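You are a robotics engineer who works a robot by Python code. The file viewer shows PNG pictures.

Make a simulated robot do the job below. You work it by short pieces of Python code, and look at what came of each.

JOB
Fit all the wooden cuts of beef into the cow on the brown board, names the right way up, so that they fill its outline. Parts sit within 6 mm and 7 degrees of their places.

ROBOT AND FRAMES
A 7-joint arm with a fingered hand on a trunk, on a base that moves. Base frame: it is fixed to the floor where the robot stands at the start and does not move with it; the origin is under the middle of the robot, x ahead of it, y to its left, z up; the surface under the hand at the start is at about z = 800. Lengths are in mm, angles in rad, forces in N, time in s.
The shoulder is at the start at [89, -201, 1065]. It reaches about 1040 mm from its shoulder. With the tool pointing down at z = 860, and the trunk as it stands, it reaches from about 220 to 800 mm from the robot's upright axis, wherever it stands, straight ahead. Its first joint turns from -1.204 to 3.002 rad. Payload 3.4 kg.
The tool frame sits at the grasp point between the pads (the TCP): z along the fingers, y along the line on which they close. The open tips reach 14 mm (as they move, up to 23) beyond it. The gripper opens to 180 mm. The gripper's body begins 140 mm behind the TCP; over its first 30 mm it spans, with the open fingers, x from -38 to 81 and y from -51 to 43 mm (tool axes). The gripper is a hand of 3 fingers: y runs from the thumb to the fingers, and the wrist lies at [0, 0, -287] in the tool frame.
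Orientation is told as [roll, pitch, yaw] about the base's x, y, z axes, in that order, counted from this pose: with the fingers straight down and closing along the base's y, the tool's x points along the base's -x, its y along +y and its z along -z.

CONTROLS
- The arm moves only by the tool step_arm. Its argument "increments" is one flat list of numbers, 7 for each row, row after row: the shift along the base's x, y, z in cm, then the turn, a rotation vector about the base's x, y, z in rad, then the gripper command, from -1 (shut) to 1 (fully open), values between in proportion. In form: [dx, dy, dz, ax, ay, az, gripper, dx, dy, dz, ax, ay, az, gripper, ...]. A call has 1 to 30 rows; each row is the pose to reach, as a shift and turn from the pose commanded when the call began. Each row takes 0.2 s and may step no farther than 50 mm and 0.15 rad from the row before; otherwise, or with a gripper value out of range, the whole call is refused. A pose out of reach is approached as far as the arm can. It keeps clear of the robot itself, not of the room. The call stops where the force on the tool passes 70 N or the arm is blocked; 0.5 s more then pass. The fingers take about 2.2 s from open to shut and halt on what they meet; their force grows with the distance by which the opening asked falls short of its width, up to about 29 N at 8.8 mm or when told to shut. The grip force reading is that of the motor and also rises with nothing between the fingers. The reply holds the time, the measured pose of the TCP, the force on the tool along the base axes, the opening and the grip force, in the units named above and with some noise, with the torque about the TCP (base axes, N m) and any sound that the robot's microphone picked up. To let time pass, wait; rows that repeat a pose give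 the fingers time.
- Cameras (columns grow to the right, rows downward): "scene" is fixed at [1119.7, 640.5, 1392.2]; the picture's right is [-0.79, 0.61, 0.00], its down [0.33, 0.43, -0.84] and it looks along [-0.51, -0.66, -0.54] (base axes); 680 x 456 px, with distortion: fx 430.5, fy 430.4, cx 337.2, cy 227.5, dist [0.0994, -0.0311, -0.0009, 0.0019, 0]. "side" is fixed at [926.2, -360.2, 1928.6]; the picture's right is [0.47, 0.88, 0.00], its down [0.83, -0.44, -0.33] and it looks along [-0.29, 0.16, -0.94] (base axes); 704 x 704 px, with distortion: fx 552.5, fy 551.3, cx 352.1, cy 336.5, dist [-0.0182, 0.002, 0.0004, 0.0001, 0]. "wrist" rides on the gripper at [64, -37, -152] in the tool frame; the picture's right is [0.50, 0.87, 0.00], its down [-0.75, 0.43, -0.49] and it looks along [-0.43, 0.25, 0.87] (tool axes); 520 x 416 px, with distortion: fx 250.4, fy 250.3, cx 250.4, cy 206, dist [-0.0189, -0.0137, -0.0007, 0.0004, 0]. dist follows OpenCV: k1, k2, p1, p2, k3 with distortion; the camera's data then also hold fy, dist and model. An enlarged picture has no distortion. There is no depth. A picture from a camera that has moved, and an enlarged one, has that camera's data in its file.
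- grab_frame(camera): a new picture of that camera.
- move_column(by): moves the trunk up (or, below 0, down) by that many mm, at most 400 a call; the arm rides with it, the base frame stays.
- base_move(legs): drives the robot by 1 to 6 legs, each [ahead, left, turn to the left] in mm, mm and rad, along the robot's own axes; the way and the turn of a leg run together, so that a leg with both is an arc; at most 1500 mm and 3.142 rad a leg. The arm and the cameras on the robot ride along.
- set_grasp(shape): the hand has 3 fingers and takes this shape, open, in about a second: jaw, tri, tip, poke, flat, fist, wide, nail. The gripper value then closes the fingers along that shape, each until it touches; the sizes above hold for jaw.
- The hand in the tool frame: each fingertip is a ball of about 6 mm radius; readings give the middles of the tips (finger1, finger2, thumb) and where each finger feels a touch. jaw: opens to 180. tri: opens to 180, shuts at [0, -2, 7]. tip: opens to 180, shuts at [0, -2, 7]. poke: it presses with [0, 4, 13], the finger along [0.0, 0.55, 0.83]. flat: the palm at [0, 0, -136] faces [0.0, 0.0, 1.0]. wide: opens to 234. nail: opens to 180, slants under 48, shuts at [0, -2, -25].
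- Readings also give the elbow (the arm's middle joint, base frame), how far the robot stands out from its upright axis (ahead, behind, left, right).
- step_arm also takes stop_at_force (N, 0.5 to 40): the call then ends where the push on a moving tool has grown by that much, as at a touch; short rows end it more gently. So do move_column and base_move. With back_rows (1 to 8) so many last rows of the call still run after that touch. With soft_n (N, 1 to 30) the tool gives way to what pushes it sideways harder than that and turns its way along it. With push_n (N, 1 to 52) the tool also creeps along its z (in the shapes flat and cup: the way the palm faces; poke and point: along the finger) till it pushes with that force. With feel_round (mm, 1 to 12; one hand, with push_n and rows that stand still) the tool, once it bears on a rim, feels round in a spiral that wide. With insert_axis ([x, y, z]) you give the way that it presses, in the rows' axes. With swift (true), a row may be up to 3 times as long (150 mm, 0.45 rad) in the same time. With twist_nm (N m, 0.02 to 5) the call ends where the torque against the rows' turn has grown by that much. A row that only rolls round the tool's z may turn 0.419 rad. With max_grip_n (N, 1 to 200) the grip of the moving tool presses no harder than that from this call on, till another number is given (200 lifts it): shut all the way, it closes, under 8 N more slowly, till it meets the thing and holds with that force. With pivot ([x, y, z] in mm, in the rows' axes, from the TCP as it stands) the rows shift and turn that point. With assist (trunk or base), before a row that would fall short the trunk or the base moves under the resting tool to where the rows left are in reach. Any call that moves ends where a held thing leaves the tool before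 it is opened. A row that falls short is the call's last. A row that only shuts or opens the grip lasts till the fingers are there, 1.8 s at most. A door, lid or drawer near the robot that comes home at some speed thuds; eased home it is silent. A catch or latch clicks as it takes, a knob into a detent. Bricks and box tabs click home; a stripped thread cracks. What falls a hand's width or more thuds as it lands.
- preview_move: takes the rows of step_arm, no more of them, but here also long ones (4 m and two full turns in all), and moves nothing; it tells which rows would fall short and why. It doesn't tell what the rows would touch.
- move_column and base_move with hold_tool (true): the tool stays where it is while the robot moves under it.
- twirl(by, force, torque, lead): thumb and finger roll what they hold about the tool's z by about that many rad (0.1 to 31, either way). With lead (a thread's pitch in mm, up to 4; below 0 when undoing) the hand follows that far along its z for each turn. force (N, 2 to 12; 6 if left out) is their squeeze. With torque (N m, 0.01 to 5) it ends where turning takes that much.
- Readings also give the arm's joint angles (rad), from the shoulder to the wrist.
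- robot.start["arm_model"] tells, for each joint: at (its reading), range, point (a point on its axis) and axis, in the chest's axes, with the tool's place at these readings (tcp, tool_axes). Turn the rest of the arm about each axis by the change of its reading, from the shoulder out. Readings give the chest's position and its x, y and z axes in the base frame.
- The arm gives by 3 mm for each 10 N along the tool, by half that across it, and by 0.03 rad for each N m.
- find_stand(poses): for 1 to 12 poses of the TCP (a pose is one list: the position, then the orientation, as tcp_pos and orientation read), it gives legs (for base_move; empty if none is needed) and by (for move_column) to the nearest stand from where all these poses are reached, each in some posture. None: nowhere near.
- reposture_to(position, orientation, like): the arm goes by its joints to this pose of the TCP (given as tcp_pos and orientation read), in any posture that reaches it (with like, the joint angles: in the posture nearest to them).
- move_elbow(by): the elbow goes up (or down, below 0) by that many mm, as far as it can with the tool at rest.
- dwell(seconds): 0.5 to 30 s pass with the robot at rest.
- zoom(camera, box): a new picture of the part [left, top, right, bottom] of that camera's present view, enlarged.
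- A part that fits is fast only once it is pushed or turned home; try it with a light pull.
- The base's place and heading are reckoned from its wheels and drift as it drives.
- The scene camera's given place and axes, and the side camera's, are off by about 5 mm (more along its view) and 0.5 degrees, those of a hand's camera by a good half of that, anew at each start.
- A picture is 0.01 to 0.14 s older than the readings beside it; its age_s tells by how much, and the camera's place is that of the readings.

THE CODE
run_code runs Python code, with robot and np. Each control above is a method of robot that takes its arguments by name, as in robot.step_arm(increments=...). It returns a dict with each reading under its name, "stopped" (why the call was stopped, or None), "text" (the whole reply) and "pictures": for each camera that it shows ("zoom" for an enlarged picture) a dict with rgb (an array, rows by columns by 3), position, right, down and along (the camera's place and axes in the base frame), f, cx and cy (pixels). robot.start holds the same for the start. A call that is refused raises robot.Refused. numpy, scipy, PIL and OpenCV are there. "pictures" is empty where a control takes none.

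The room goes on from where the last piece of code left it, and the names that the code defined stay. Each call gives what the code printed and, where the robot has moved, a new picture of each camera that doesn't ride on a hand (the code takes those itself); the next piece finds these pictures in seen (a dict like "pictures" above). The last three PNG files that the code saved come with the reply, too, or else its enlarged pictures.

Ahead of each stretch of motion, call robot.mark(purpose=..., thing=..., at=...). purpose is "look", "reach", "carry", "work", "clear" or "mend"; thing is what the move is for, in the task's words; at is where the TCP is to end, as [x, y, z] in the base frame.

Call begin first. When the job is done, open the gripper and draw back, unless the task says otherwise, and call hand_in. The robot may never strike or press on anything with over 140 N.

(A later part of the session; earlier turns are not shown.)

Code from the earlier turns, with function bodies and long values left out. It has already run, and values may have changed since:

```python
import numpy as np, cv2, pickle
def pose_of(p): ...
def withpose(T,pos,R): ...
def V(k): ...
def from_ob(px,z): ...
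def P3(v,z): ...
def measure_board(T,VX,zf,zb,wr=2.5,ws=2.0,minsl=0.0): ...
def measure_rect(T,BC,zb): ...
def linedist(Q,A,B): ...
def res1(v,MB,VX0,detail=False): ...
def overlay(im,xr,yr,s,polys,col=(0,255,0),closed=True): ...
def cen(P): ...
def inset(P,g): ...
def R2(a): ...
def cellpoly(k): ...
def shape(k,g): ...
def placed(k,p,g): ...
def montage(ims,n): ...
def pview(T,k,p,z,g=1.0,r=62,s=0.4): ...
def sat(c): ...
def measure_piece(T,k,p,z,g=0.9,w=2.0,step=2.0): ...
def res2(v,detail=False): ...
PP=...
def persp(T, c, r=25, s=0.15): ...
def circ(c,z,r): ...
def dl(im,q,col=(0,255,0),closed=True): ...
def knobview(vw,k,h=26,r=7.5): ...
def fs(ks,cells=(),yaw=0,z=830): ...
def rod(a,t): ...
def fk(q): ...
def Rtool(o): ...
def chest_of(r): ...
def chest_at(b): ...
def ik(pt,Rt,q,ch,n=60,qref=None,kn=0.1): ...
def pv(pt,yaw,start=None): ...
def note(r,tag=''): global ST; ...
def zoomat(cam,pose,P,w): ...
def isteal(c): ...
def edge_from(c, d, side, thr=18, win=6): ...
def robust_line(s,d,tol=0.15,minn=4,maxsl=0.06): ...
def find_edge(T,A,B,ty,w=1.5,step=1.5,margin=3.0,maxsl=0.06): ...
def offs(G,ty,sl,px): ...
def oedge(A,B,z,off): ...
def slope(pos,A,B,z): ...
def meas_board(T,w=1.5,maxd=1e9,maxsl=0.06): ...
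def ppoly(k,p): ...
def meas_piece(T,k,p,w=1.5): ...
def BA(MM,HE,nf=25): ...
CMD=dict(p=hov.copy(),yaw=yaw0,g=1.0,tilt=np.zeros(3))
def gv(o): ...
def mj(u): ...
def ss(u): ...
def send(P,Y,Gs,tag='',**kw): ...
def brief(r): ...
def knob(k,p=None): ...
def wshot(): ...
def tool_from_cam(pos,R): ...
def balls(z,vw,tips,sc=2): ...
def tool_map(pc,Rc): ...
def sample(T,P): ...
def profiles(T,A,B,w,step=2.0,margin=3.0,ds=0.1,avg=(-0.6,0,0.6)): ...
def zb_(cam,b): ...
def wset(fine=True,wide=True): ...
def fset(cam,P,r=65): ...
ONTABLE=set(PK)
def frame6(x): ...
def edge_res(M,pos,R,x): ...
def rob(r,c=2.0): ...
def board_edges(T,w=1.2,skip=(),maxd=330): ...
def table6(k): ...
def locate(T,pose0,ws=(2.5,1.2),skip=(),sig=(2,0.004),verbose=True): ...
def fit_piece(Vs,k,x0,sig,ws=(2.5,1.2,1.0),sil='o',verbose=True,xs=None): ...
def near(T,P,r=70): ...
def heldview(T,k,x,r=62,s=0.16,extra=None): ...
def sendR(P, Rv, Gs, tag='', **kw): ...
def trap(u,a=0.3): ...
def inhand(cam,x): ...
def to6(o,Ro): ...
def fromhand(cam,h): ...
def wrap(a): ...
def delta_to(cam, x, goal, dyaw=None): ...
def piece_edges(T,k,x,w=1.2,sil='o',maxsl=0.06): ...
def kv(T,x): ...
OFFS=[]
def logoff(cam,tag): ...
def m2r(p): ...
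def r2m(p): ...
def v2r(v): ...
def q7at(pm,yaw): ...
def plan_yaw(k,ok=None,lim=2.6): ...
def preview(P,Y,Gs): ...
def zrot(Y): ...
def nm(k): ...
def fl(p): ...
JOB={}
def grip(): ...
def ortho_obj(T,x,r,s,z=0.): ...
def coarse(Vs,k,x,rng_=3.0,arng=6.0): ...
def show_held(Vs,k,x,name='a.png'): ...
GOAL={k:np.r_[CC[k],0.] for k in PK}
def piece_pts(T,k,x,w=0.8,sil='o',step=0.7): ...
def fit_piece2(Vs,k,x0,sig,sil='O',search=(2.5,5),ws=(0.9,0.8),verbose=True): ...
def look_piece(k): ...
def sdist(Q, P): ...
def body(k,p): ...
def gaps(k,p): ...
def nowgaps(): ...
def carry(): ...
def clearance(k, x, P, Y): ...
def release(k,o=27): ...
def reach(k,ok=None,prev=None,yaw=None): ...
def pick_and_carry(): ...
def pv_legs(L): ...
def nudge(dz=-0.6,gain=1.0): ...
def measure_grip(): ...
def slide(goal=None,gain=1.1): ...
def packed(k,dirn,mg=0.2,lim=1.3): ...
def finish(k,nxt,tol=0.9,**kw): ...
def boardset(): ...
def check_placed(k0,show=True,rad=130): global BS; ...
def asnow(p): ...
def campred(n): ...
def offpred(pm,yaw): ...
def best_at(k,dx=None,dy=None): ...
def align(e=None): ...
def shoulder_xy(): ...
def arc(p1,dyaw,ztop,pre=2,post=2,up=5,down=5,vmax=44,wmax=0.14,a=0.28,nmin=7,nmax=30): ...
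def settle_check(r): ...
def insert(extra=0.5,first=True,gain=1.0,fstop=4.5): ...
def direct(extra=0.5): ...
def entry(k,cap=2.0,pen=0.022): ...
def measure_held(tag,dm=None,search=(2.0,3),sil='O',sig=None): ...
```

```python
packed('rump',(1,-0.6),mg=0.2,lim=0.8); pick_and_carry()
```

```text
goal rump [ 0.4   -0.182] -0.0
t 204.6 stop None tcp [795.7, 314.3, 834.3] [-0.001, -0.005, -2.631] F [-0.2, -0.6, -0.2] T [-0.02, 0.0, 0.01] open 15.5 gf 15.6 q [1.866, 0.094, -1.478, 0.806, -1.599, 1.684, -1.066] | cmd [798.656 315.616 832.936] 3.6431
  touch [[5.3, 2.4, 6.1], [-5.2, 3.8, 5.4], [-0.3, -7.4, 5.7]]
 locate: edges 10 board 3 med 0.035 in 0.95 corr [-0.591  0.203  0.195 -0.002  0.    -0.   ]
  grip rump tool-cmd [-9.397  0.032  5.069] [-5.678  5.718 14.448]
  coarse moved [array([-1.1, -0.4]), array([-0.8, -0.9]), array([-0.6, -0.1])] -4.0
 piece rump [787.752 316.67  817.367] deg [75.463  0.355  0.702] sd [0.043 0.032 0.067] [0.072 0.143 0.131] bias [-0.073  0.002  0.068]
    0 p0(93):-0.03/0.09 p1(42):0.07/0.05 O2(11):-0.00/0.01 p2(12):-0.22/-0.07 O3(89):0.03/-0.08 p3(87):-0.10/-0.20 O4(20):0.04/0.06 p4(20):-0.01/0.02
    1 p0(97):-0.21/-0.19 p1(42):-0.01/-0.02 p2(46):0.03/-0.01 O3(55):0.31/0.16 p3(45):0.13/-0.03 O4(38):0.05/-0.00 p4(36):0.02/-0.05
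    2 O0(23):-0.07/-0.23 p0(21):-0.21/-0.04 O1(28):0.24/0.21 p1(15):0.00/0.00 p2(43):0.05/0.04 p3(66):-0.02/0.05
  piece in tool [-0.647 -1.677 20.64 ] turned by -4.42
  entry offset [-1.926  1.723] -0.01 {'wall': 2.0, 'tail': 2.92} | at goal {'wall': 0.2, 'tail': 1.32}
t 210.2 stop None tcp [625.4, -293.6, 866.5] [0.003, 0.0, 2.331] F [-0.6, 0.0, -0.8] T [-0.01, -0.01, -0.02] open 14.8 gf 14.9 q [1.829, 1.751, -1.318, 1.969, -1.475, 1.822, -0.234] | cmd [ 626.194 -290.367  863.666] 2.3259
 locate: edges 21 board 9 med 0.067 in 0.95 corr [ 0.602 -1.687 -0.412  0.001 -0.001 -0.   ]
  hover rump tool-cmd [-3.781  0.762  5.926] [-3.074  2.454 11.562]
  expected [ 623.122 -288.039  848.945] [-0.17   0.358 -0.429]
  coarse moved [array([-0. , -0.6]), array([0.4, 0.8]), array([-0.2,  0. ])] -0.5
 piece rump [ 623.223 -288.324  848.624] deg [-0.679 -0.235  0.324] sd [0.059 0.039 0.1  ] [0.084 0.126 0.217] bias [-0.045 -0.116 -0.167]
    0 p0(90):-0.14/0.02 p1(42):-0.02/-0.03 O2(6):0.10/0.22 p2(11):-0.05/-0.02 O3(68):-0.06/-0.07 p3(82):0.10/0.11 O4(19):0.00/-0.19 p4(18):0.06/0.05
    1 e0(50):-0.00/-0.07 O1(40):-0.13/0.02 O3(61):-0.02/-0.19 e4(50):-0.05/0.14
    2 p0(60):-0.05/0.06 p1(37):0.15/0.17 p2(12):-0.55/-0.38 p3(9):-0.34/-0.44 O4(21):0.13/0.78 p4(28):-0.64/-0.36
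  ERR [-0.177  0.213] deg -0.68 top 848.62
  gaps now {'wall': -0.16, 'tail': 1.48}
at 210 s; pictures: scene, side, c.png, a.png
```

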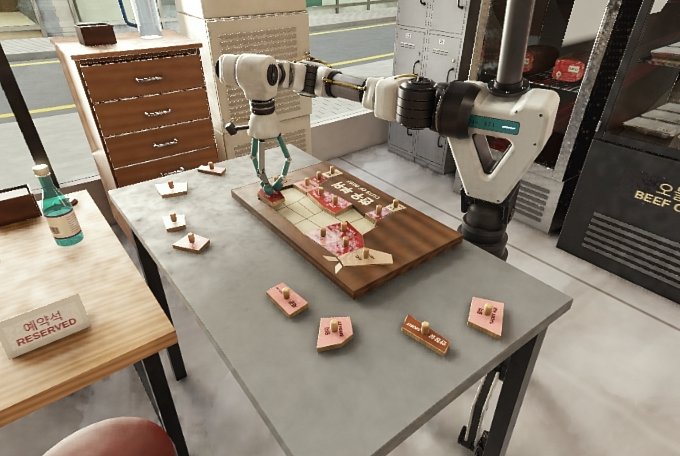

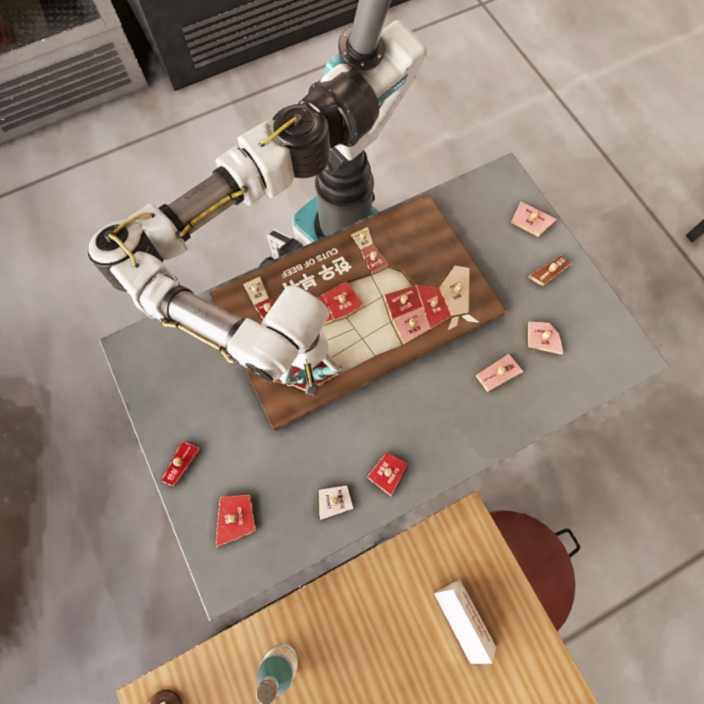

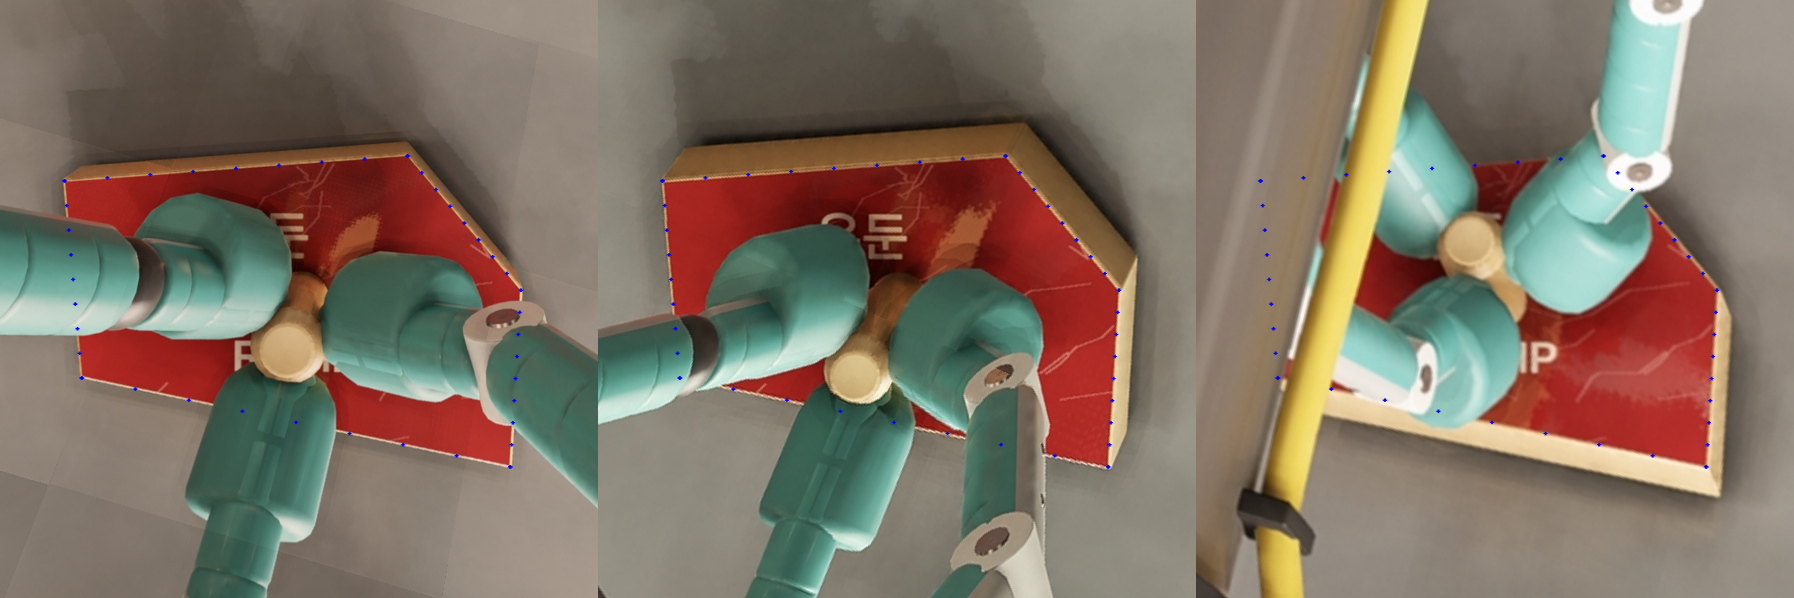

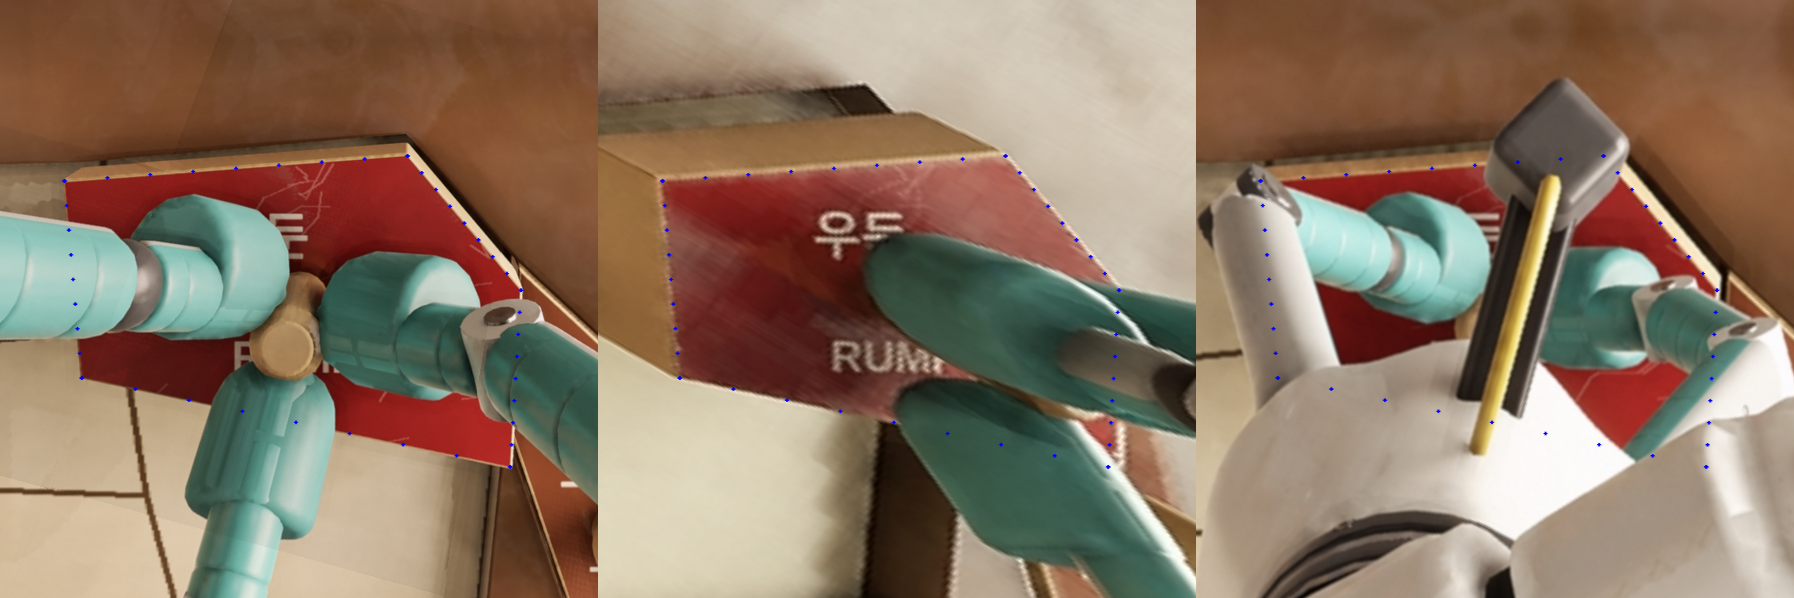

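```python
direct(); finish('rump','round',tol=1.2)
```

```text
gaps now {'wall': -0.16, 'tail': 1.48}
t 212.0 stop None tcp [624.7, -292.5, 851.4] [0.007, -0.002, 2.339] F [-0.4, -0.6, -0.5] T [0.0, -0.03, 0.03] open 14.8 gf 15.0 q [1.911, 1.752, -1.442, 1.974, -1.503, 1.796, -0.243] | cmd [ 626.384 -290.59   848.142] 2.3377
  asked [  0.192  -0.222 -15.524] 0.68
 locate: edges 23 board 11 med 0.06 in 0.98 corr [ 0.15  -0.03  -1.045  0.002 -0.001  0.   ]
 locate: edges 23 board 11 med 0.063 in 0.98 corr [-0.083  0.392 -0.873 -0.001 -0.001  0.003]
  seated rump tool-cmd [-3.843  1.037  6.982] [-3.219  4.001  8.248]
  expected [ 623.308 -288.268  834.155] [-0.19  -0.245  0.412]
  coarse moved [array([ 0.4, -0.2]), array([0.8, 1.2]), array([-0.6,  0.2])] 0.0
 piece rump [ 623.343 -288.169  834.152] deg [-0.166  0.125  0.688] sd [0.061 0.045 0.105] [0.093 0.139 0.251] bias [-0.078  0.007 -0.107]
    0 p0(93):-0.16/-0.01 p1(42):-0.01/-0.01 p2(11):-0.02/0.01 p3(86):0.03/0.01 p4(19):-0.01/0.11
    1 e0(96):1.14/1.11 e1(46):0.02/0.08 e3(63):-0.14/-0.20 e4(39):-0.01/-0.03
    2 p0(54):-0.03/0.06 p1(34):0.18/0.17 p2(16):-0.59/-0.23 p4(26):-0.74/-0.49
  ERR [-0.108  0.418] deg -0.17 top 834.15
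  gaps now {'wall': 0.19, 'tail': 1.75}
  SEATED
plan round yaw 2.34 rot 1.87 q7 -1.16 -2.1 q4 0.7 2.12 q2 1.39 1.92 err 0.0 0.0
released 26.0 [-0.2, 0.6, 0.8]
t 217.6 stop None tcp [804.5, -550.3, 835.3] [0.007, -0.002, 2.339] F [-0.4, 0.2, -0.5] T [0.0, -0.03, 0.0] open 31.4 gf 0.0 q [1.759, 1.405, -1.229, 0.74, -1.806, 1.759, -1.162] | cmd [ 807.058 -548.558  831.416] 2.3377
  knuckle off [ 0.71 -0.51] -0.02 deg top 833.47 sd 0.14 moved [-0.  0.] 
  tail off [-0.38 -0.25] -0.06 deg top 833.02 sd 0.08 moved [-0. -0.] 
  rump off [0.39 0.51] 0.04 deg top 833.32 sd 0.06 moved [0.  0.3] 
 locate: edges 12 board 1 med 0.046 in 1.0 corr [-0.164  0.373 -0.749  0.001 -0.001 -0.001]
  pre round tool-cmd [-4.266  4.17   7.233] [-2.119  5.141  9.098]
  piece seen off by [-0.133  0.25 ]
  centring shift [-0.448  0.006 -0.737]
at 218 s; pictures: scene, side, c.png, b.png, a.png
```

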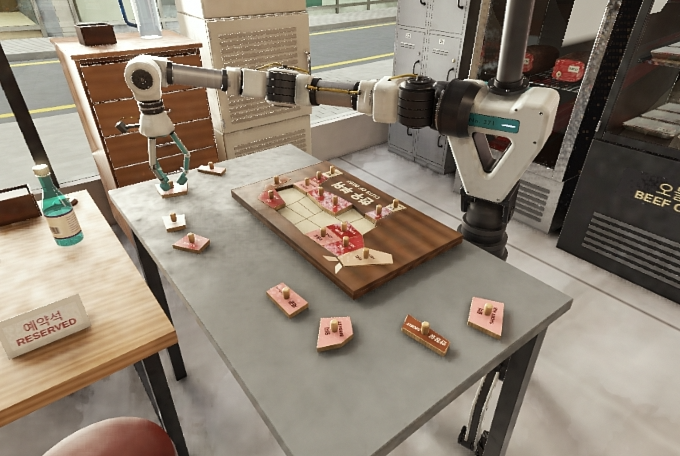

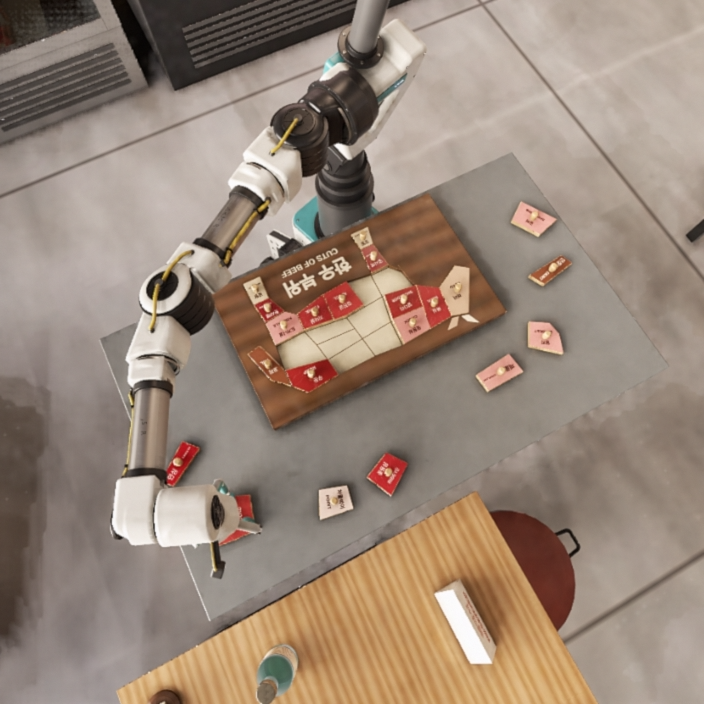

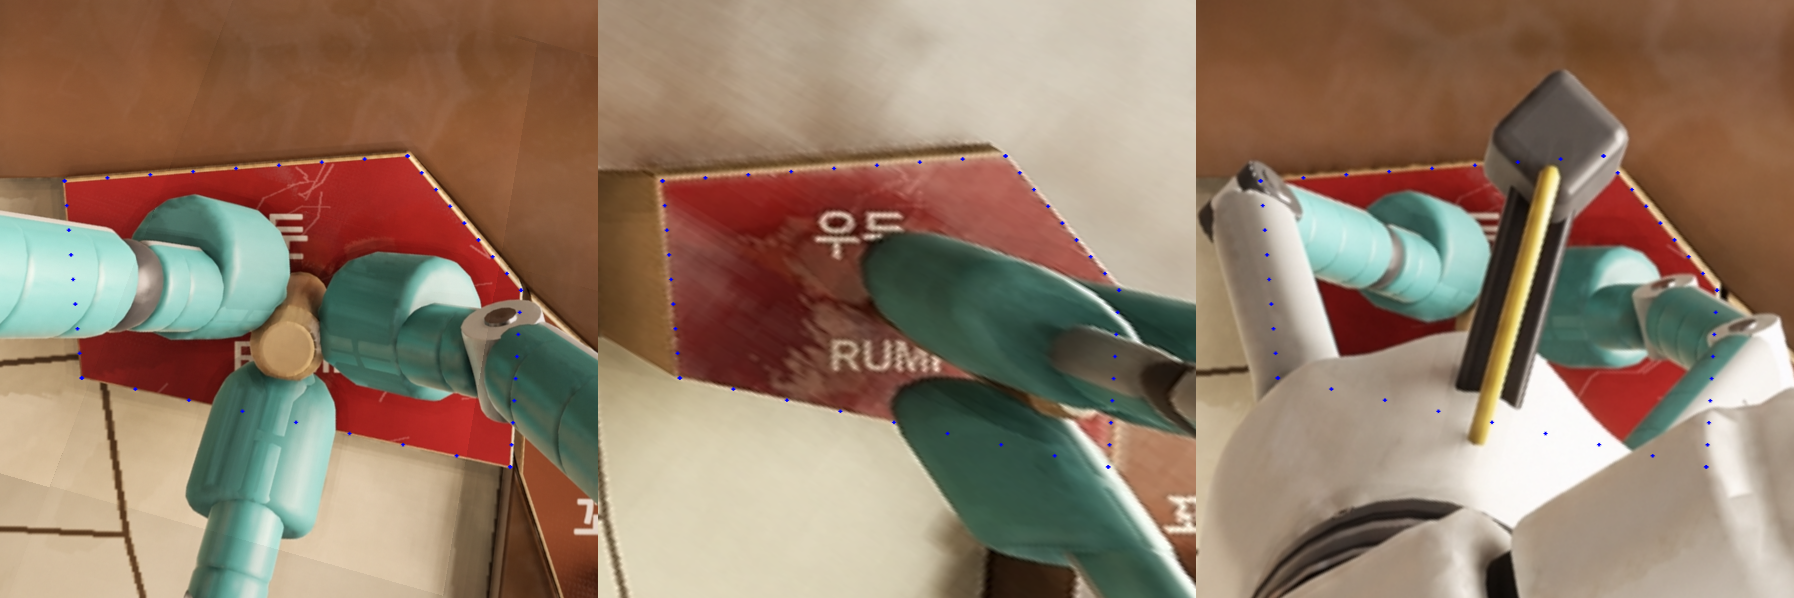

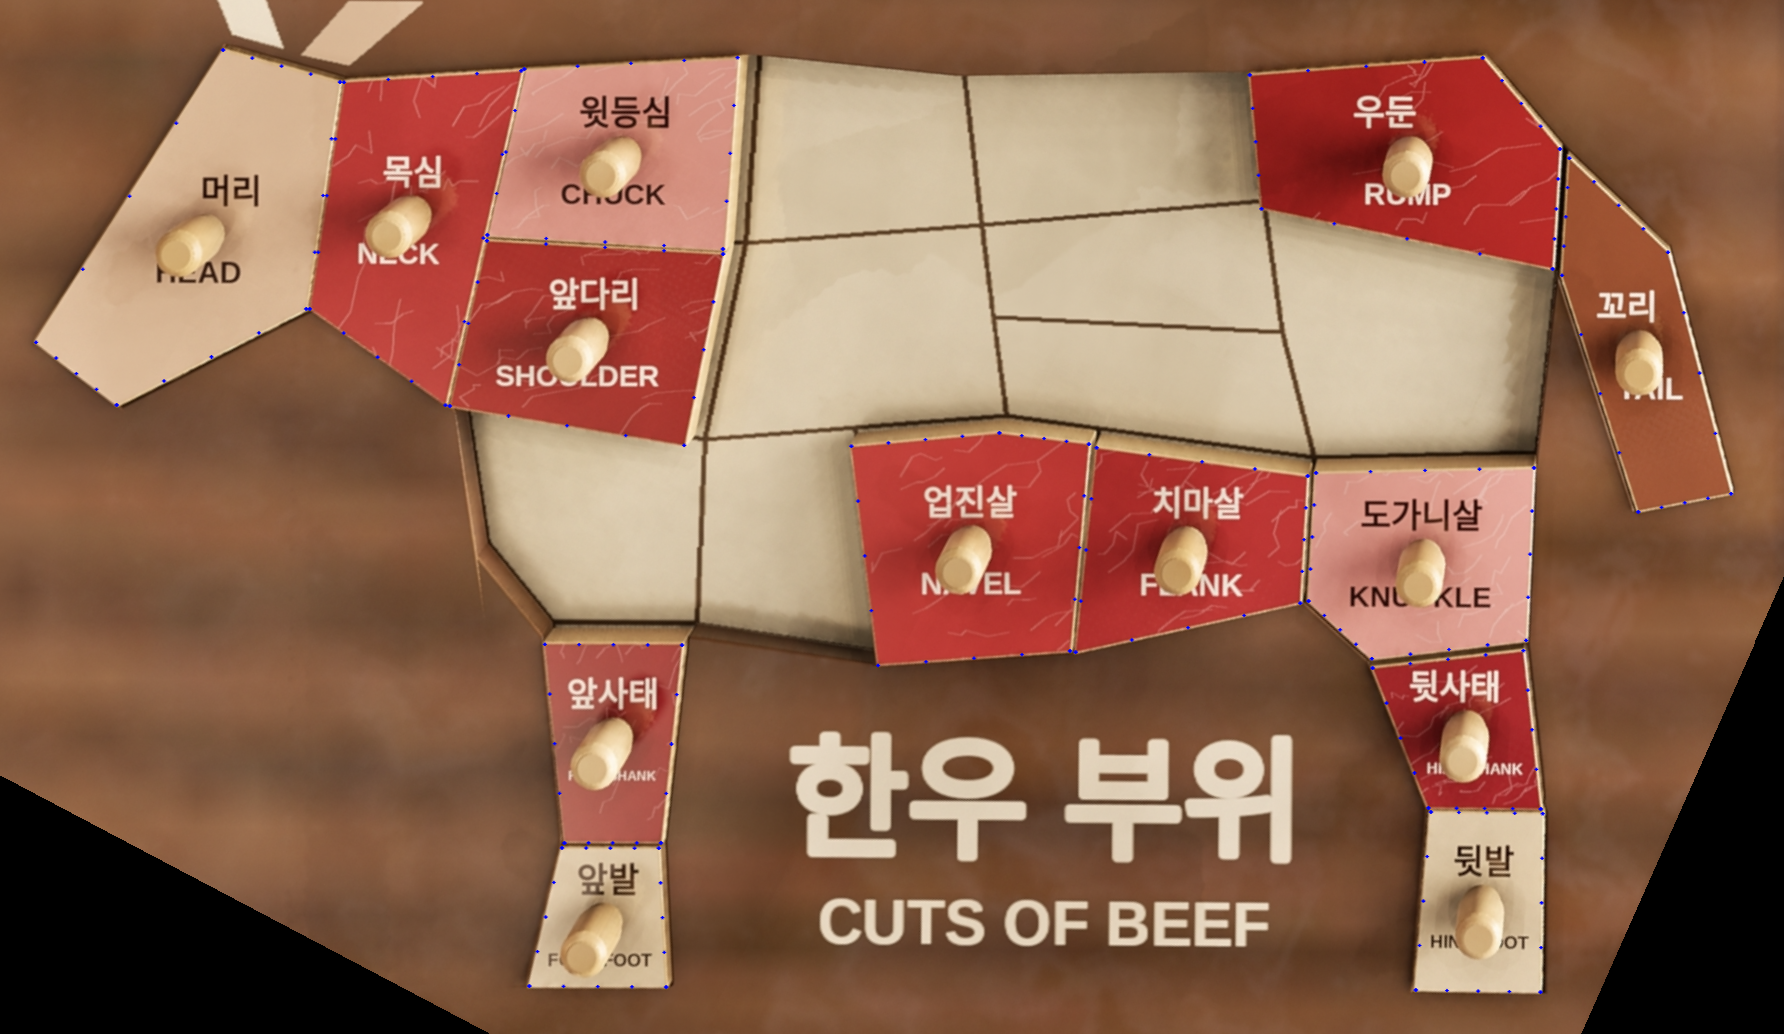

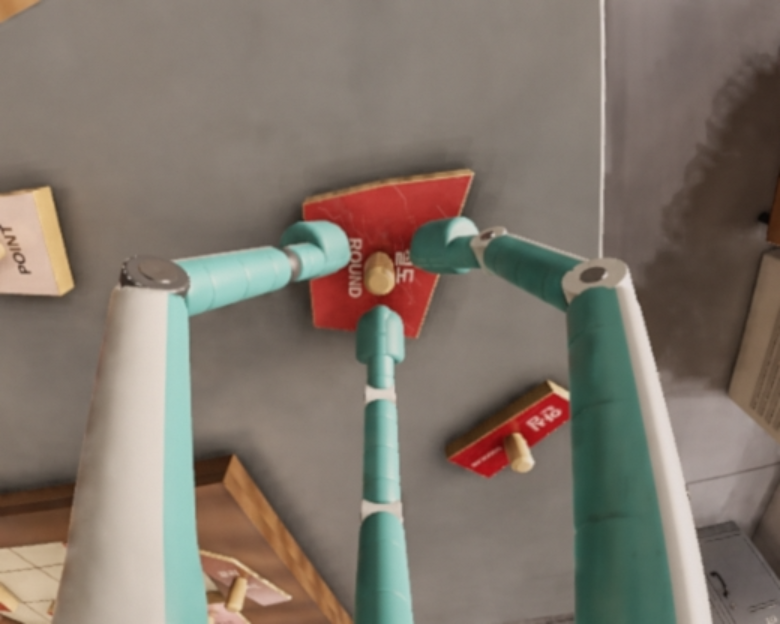

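```python
packed('round',(0,-1),mg=0.2,lim=0.6); pick_and_carry()
```

```text
goal round [ 0.019 -0.403] 0.0
t 218.9 stop None tcp [804.6, -550.3, 835.1] [0.007, -0.002, 2.339] F [-0.3, 0.7, -0.3] T [-0.02, 0.0, 0.01] open 19.0 gf 14.3 q [1.759, 1.405, -1.229, 0.74, -1.806, 1.759, -1.162] | cmd [ 807.058 -548.558  831.416] 2.3377
  touch [[5.4, 3.5, 4.6], [-6.1, 3.4, 5.5], [-1.3, -7.1, 5.6]]
 locate: edges 5 board 1 med 0.056 in 0.8 corr [-0.933 -0.007 -0.368  0.001  0.002 -0.001]
  grip round tool-cmd [-3.772  4.722  7.484] [-3.421  4.589 10.539]
  coarse moved [array([-1.1,  1.2]), array([-1.1, -0.7]), array([-1.6,  0.1])] 0.0
 piece round [ 803.106 -541.949  817.239] deg [-107.262    0.721    0.003] sd [0.046 0.043 0.136] [0.058 0.217 0.157] bias [ 0.098  0.094 -0.081]
    0 O0(89):0.04/0.05 p0(87):-0.03/-0.04 O1(37):0.03/0.03 p1(35):-0.06/-0.06 O2(55):0.14/0.08 p2(53):-0.01/-0.04 p3(50):-0.01/-0.01 p4(49):-0.01/0.01
    1 e1(76):-0.06/-0.02 e3(50):0.73/0.71
    2 O1(52):0.15/0.16 p1(45):-0.06/-0.02 p2(75):-0.38/-0.47 p3(36):-0.02/-0.01 p4(48):-0.00/0.00
  piece in tool [-1.454 -1.319 21.656] turned by -0.24
  entry offset [0.687 2.533] 0.04 {'wall': 2.78, 'knuckle': 1.23, 'flank': 1.99, 'tail': 3.71, 'rump': 1.23} | at goal {'wall': 0.2, 'knuckle': 0.5, 'flank': 2.02, 'tail': 1.15, 'rump': 1.35}
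t 224.6 stop None tcp [567.6, -287.2, 868.2] [-0.001, -0.003, -2.069] F [-0.1, 0.5, -0.7] T [0.04, 0.0, -0.02] open 17.3 gf 14.7 q [1.761, 1.873, -1.253, 2.124, -1.421, 1.799, -2.073] | cmd [ 571.685 -285.91   865.024] 4.2105
 locate: edges 29 board 5 med 0.088 in 0.84 corr [-0.366  0.995 -1.492  0.003 -0.     0.   ]
  hover round tool-cmd [-4.635  1.814  7.738] [-2.505  2.401  8.803]
  expected [ 565.147 -284.807  851.112] [-0.061 -0.168  1.091]
  coarse moved [array([-0.2,  0.2]), array([-1.2, -0.4]), array([-0.8,  0.6])] -0.5
 piece round [ 564.541 -284.596  851.235] deg [-0.471 -0.23   0.069] sd [0.032 0.041 0.072] [0.045 0.092 0.139] bias [ 0.022 -0.018 -0.068]
    0 O0(88):0.03/0.05 p0(86):-0.05/-0.07 O1(38):0.03/0.13 p1(36):-0.15/-0.05 O2(44):0.07/-0.02 p2(51):0.00/-0.05 p3(50):-0.01/0.01 p4(50):0.01/0.05
    1 e0(120):0.16/0.11 O1(17):0.09/0.15 O2(30):-0.06/-0.13 e3(28):0.48/-0.32 e4(50):-0.35/-0.40
    2 p0(125):-0.02/-0.04 p1(43):0.00/0.02 O2(16):-0.11/-0.20 p2(18):0.30/0.24 p3(12):-0.71/-0.82 O4(16):0.01/0.07 p4(18):-0.31/0.24
  ERR [-0.4    3.031] deg -0.47 top 851.24
  gaps now {'wall': 2.94, 'knuckle': -0.11, 'flank': 1.05, 'tail': 4.08, 'rump': 1.95}
at 225 s; pictures: scene, side, c.png, a.png
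```

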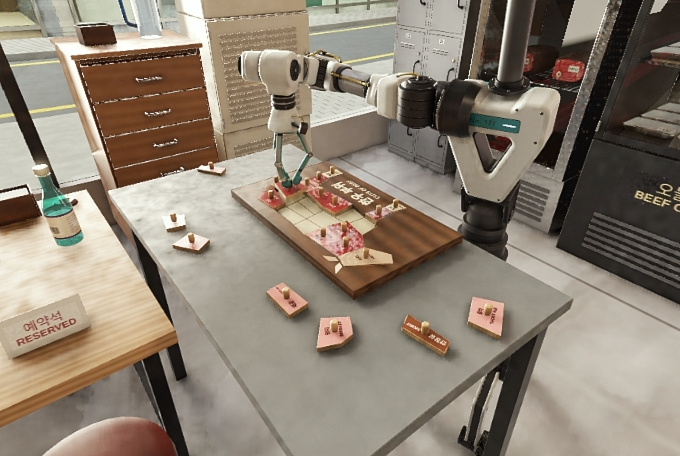

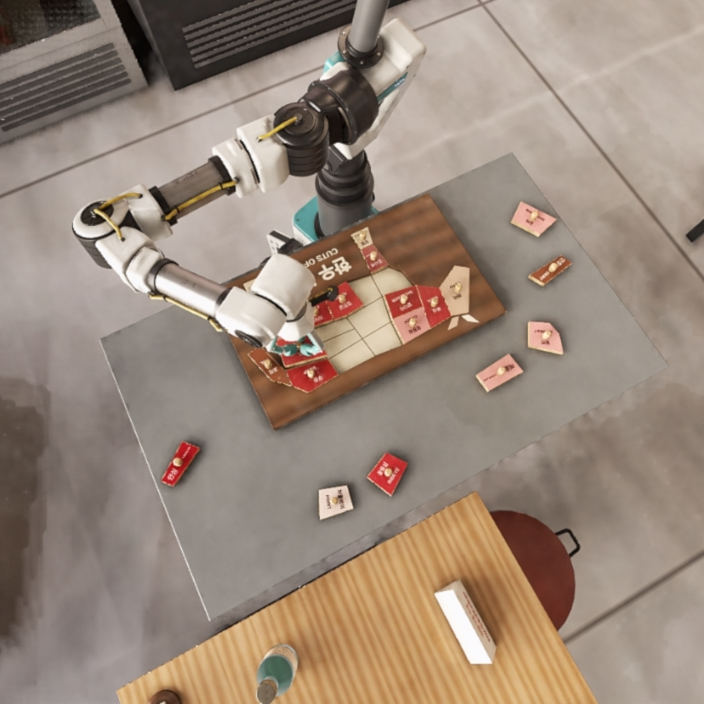

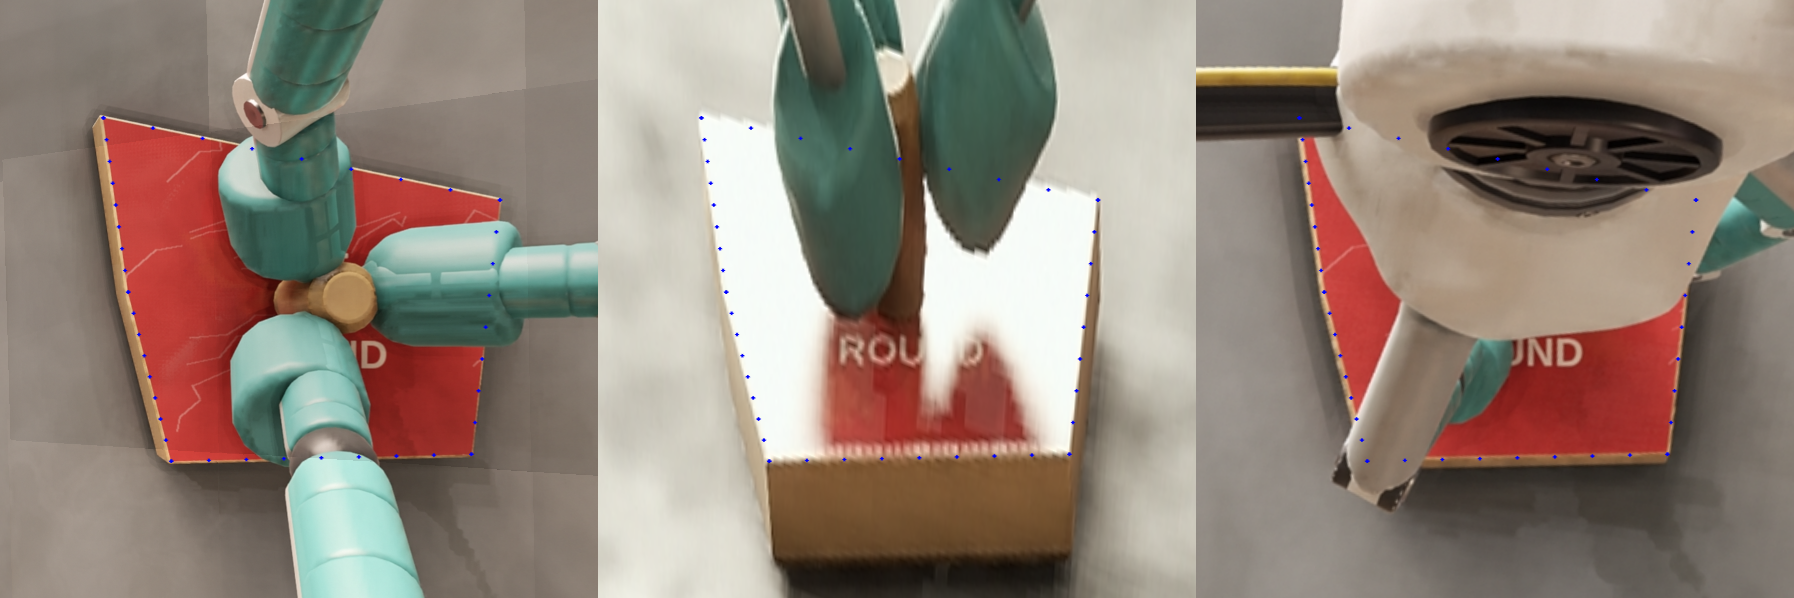

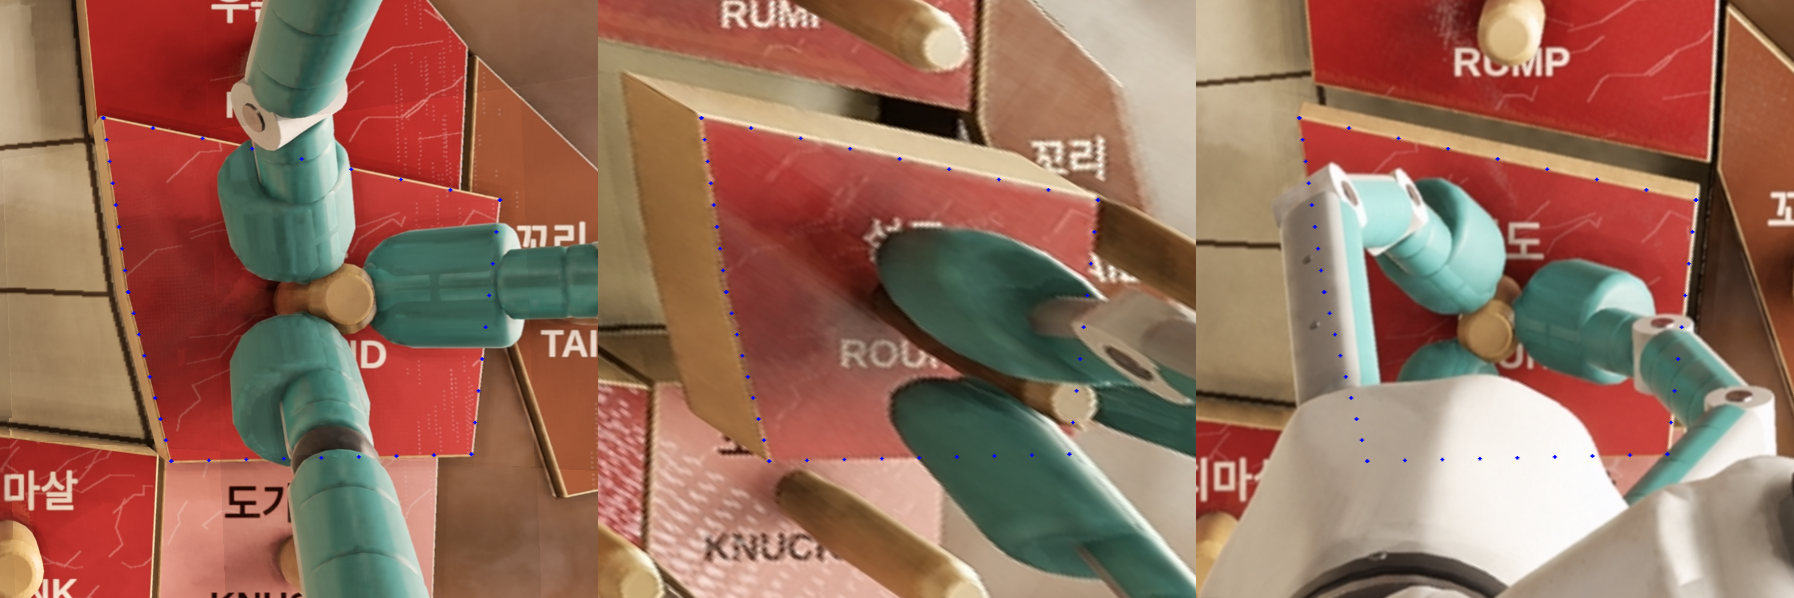

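```python
gp_=align(JOB['e']-[0.25,0,0])
if gp_>0.15:
    insert(first=gp_<0.6)
    finish('round','ribeye',tol=1.2)
```

```text
t 225.6 stop None tcp [569.8, -288.2, 864.2] [-0.002, -0.004, -2.06] F [-0.4, 0.0, -0.7] T [-0.01, 0.04, 0.0] open 17.3 gf 15.2 q [1.754, 1.876, -1.264, 2.124, -1.428, 1.782, -2.087] | cmd [ 572.513 -286.391  860.188] 4.2193
  asked [ 0.832 -0.476 -4.835] 0.51
 locate: edges 29 board 6 med 0.091 in 0.84 corr [ 0.226  0.574 -0.061  0.004 -0.    -0.   ]
 locate: edges 29 board 6 med 0.093 in 0.84 corr [ 0.616 -0.237  0.782  0.001 -0.001 -0.001]
  mouth round tool-cmd [-4.206  1.807  6.865] [-1.578  3.641  8.875]
  expected [ 565.776 -285.087  845.529] [ 0.042 -0.177  0.139]
  coarse moved [array([ 0.2, -0.2]), array([-0.2, -0.8]), array([-0.2, -0.4])] 0.0
 piece round [ 565.805 -285.079  845.605] deg [ 0.067 -0.106  0.307] sd [0.032 0.043 0.077] [0.047 0.095 0.147] bias [ 0.019 -0.094 -0.116]
    0 O0(89):0.01/0.04 p0(82):-0.07/-0.09 O1(38):0.04/0.06 p1(36):-0.15/-0.11 O2(41):0.08/-0.02 p2(52):0.01/-0.06 p3(50):0.03/0.04 p4(50):0.03/0.05
    1 e0(125):0.07/0.01 O1(19):0.26/0.89 O2(9):-0.00/-0.03 e3(44):-0.49/-0.23 e4(48):-0.28/-0.42
    2 p0(125):0.10/0.05 p1(43):0.01/0.04 O2(13):-0.25/-0.28 p2(17):0.21/0.16 O3(14):-0.18/-0.56 p3(7):-0.55/-0.86 O4(19):-0.20/0.32 p4(23):-0.39/0.25
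  ERR [0.831 2.566] deg 0.07 top 845.6
  gaps now {'wall': 2.8, 'knuckle': 1.34, 'flank': 2.1, 'tail': 3.76, 'rump': 1.09}
t 227.3 stop None tcp [568.5, -291.2, 851.2] [-0.002, -0.004, -2.06] F [-0.1, 1.3, 0.0] T [0.02, 0.02, 0.0] open 17.3 gf 15.1 q [1.74, 1.894, -1.29, 2.129, -1.442, 1.745, -2.103] | cmd [ 571.668 -288.955  847.683] 4.2193
  asked [ -0.83   -2.569 -12.505] 0.0
 locate: edges 29 board 6 med 0.092 in 0.9 corr [ 0.101  0.801 -0.319  0.001  0.    -0.   ]
 locate: edges 29 board 6 med 0.093 in 0.9 corr [-0.082  0.628 -0.255  0.     0.001  0.   ]
  seated round tool-cmd [-4.157  1.386  7.397] [-1.549  3.035  8.922]
  expected [ 565.021 -288.063  833.63 ] [ 0.07  -0.104  0.272]
  coarse moved [array([0., 0.]), array([-0.4, -0.6]), array([-0.8, -0. ])] 0.0
 piece round [ 565.116 -287.627  833.673] deg [-0.025  0.355  0.384] sd [0.042 0.052 0.099] [0.056 0.133 0.182] bias [ 0.012  0.155 -0.068]
    0 p0(84):-0.06/-0.01 p1(33):0.05/-0.03 p2(52):0.00/-0.09 p3(50):0.04/0.04 p4(51):0.01/0.02
    1 e0(105):0.76/0.64 e2(43):0.59/0.39 e3(37):1.20/-0.12 e4(33):-0.42/-0.52
    2 p0(125):0.02/-0.05 p1(40):0.05/0.09 p2(17):-0.02/-0.09 p3(7):-0.51/-0.54 p4(17):0.04/0.03
  ERR [0.131 0.082] deg -0.03 top 833.67
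  gaps now {'wall': 0.3, 'knuckle': 0.62, 'flank': 2.04, 'tail': 1.23, 'rump': 1.24}
  SEATED
plan ribeye yaw 2.54 rot 2.64 q7 -0.68 -2.59 q4 1.13 2.07 q2 1.14 1.37 err 0.0 0.0
released 26.2 [0.8, -0.3, 0.3]
t 233.7 stop None tcp [869.9, -249.9, 832.6] [0.005, 0.0, 2.552] F [-0.5, -0.5, 0.7] T [0.01, 0.01, 0.0] open 31.5 gf 0.1 q [1.709, 1.141, -1.23, 1.164, -1.719, 1.787, -0.682] | cmd [ 871.548 -247.721  831.106] 2.54
  hindshank off [-0.38  0.58] -0.36 deg top 833.41 sd 0.18 moved [-0.2  0.1] 
  knuckle off [ 0.64 -0.49] -0.11 deg top 833.47 sd 0.14 moved [-0.1  0. ] 
  flank off [-0.35 -0.14] 0.01 deg top 833.66 sd 0.09 moved [-0.  0.] 
  tail off [0.9  1.61] -0.57 deg top 833.50 sd 0.24 moved [1.3 1.9] 
  rump off [0.39 0.51] 0.07 deg top 833.31 sd 0.07 moved [-0. -0.] 
  round off [ 0.11 -0.29] -0.02 deg top 833.43 sd 0.07 moved [-0.1  0.1] 
 locate: edges 10 board 3 med 0.046 in 1.0 corr [-0.15  -0.177  0.298  0.002  0.    -0.   ]
  pre ribeye tool-cmd [-6.072  3.392  6.345] [-3.497  4.75  16.964]
  piece seen off by [-0.447 -0.018]
  centring shift [-0.689 -0.126  0.462]
at 234 s; pictures: scene, side, c.png, b.png, a.png
```

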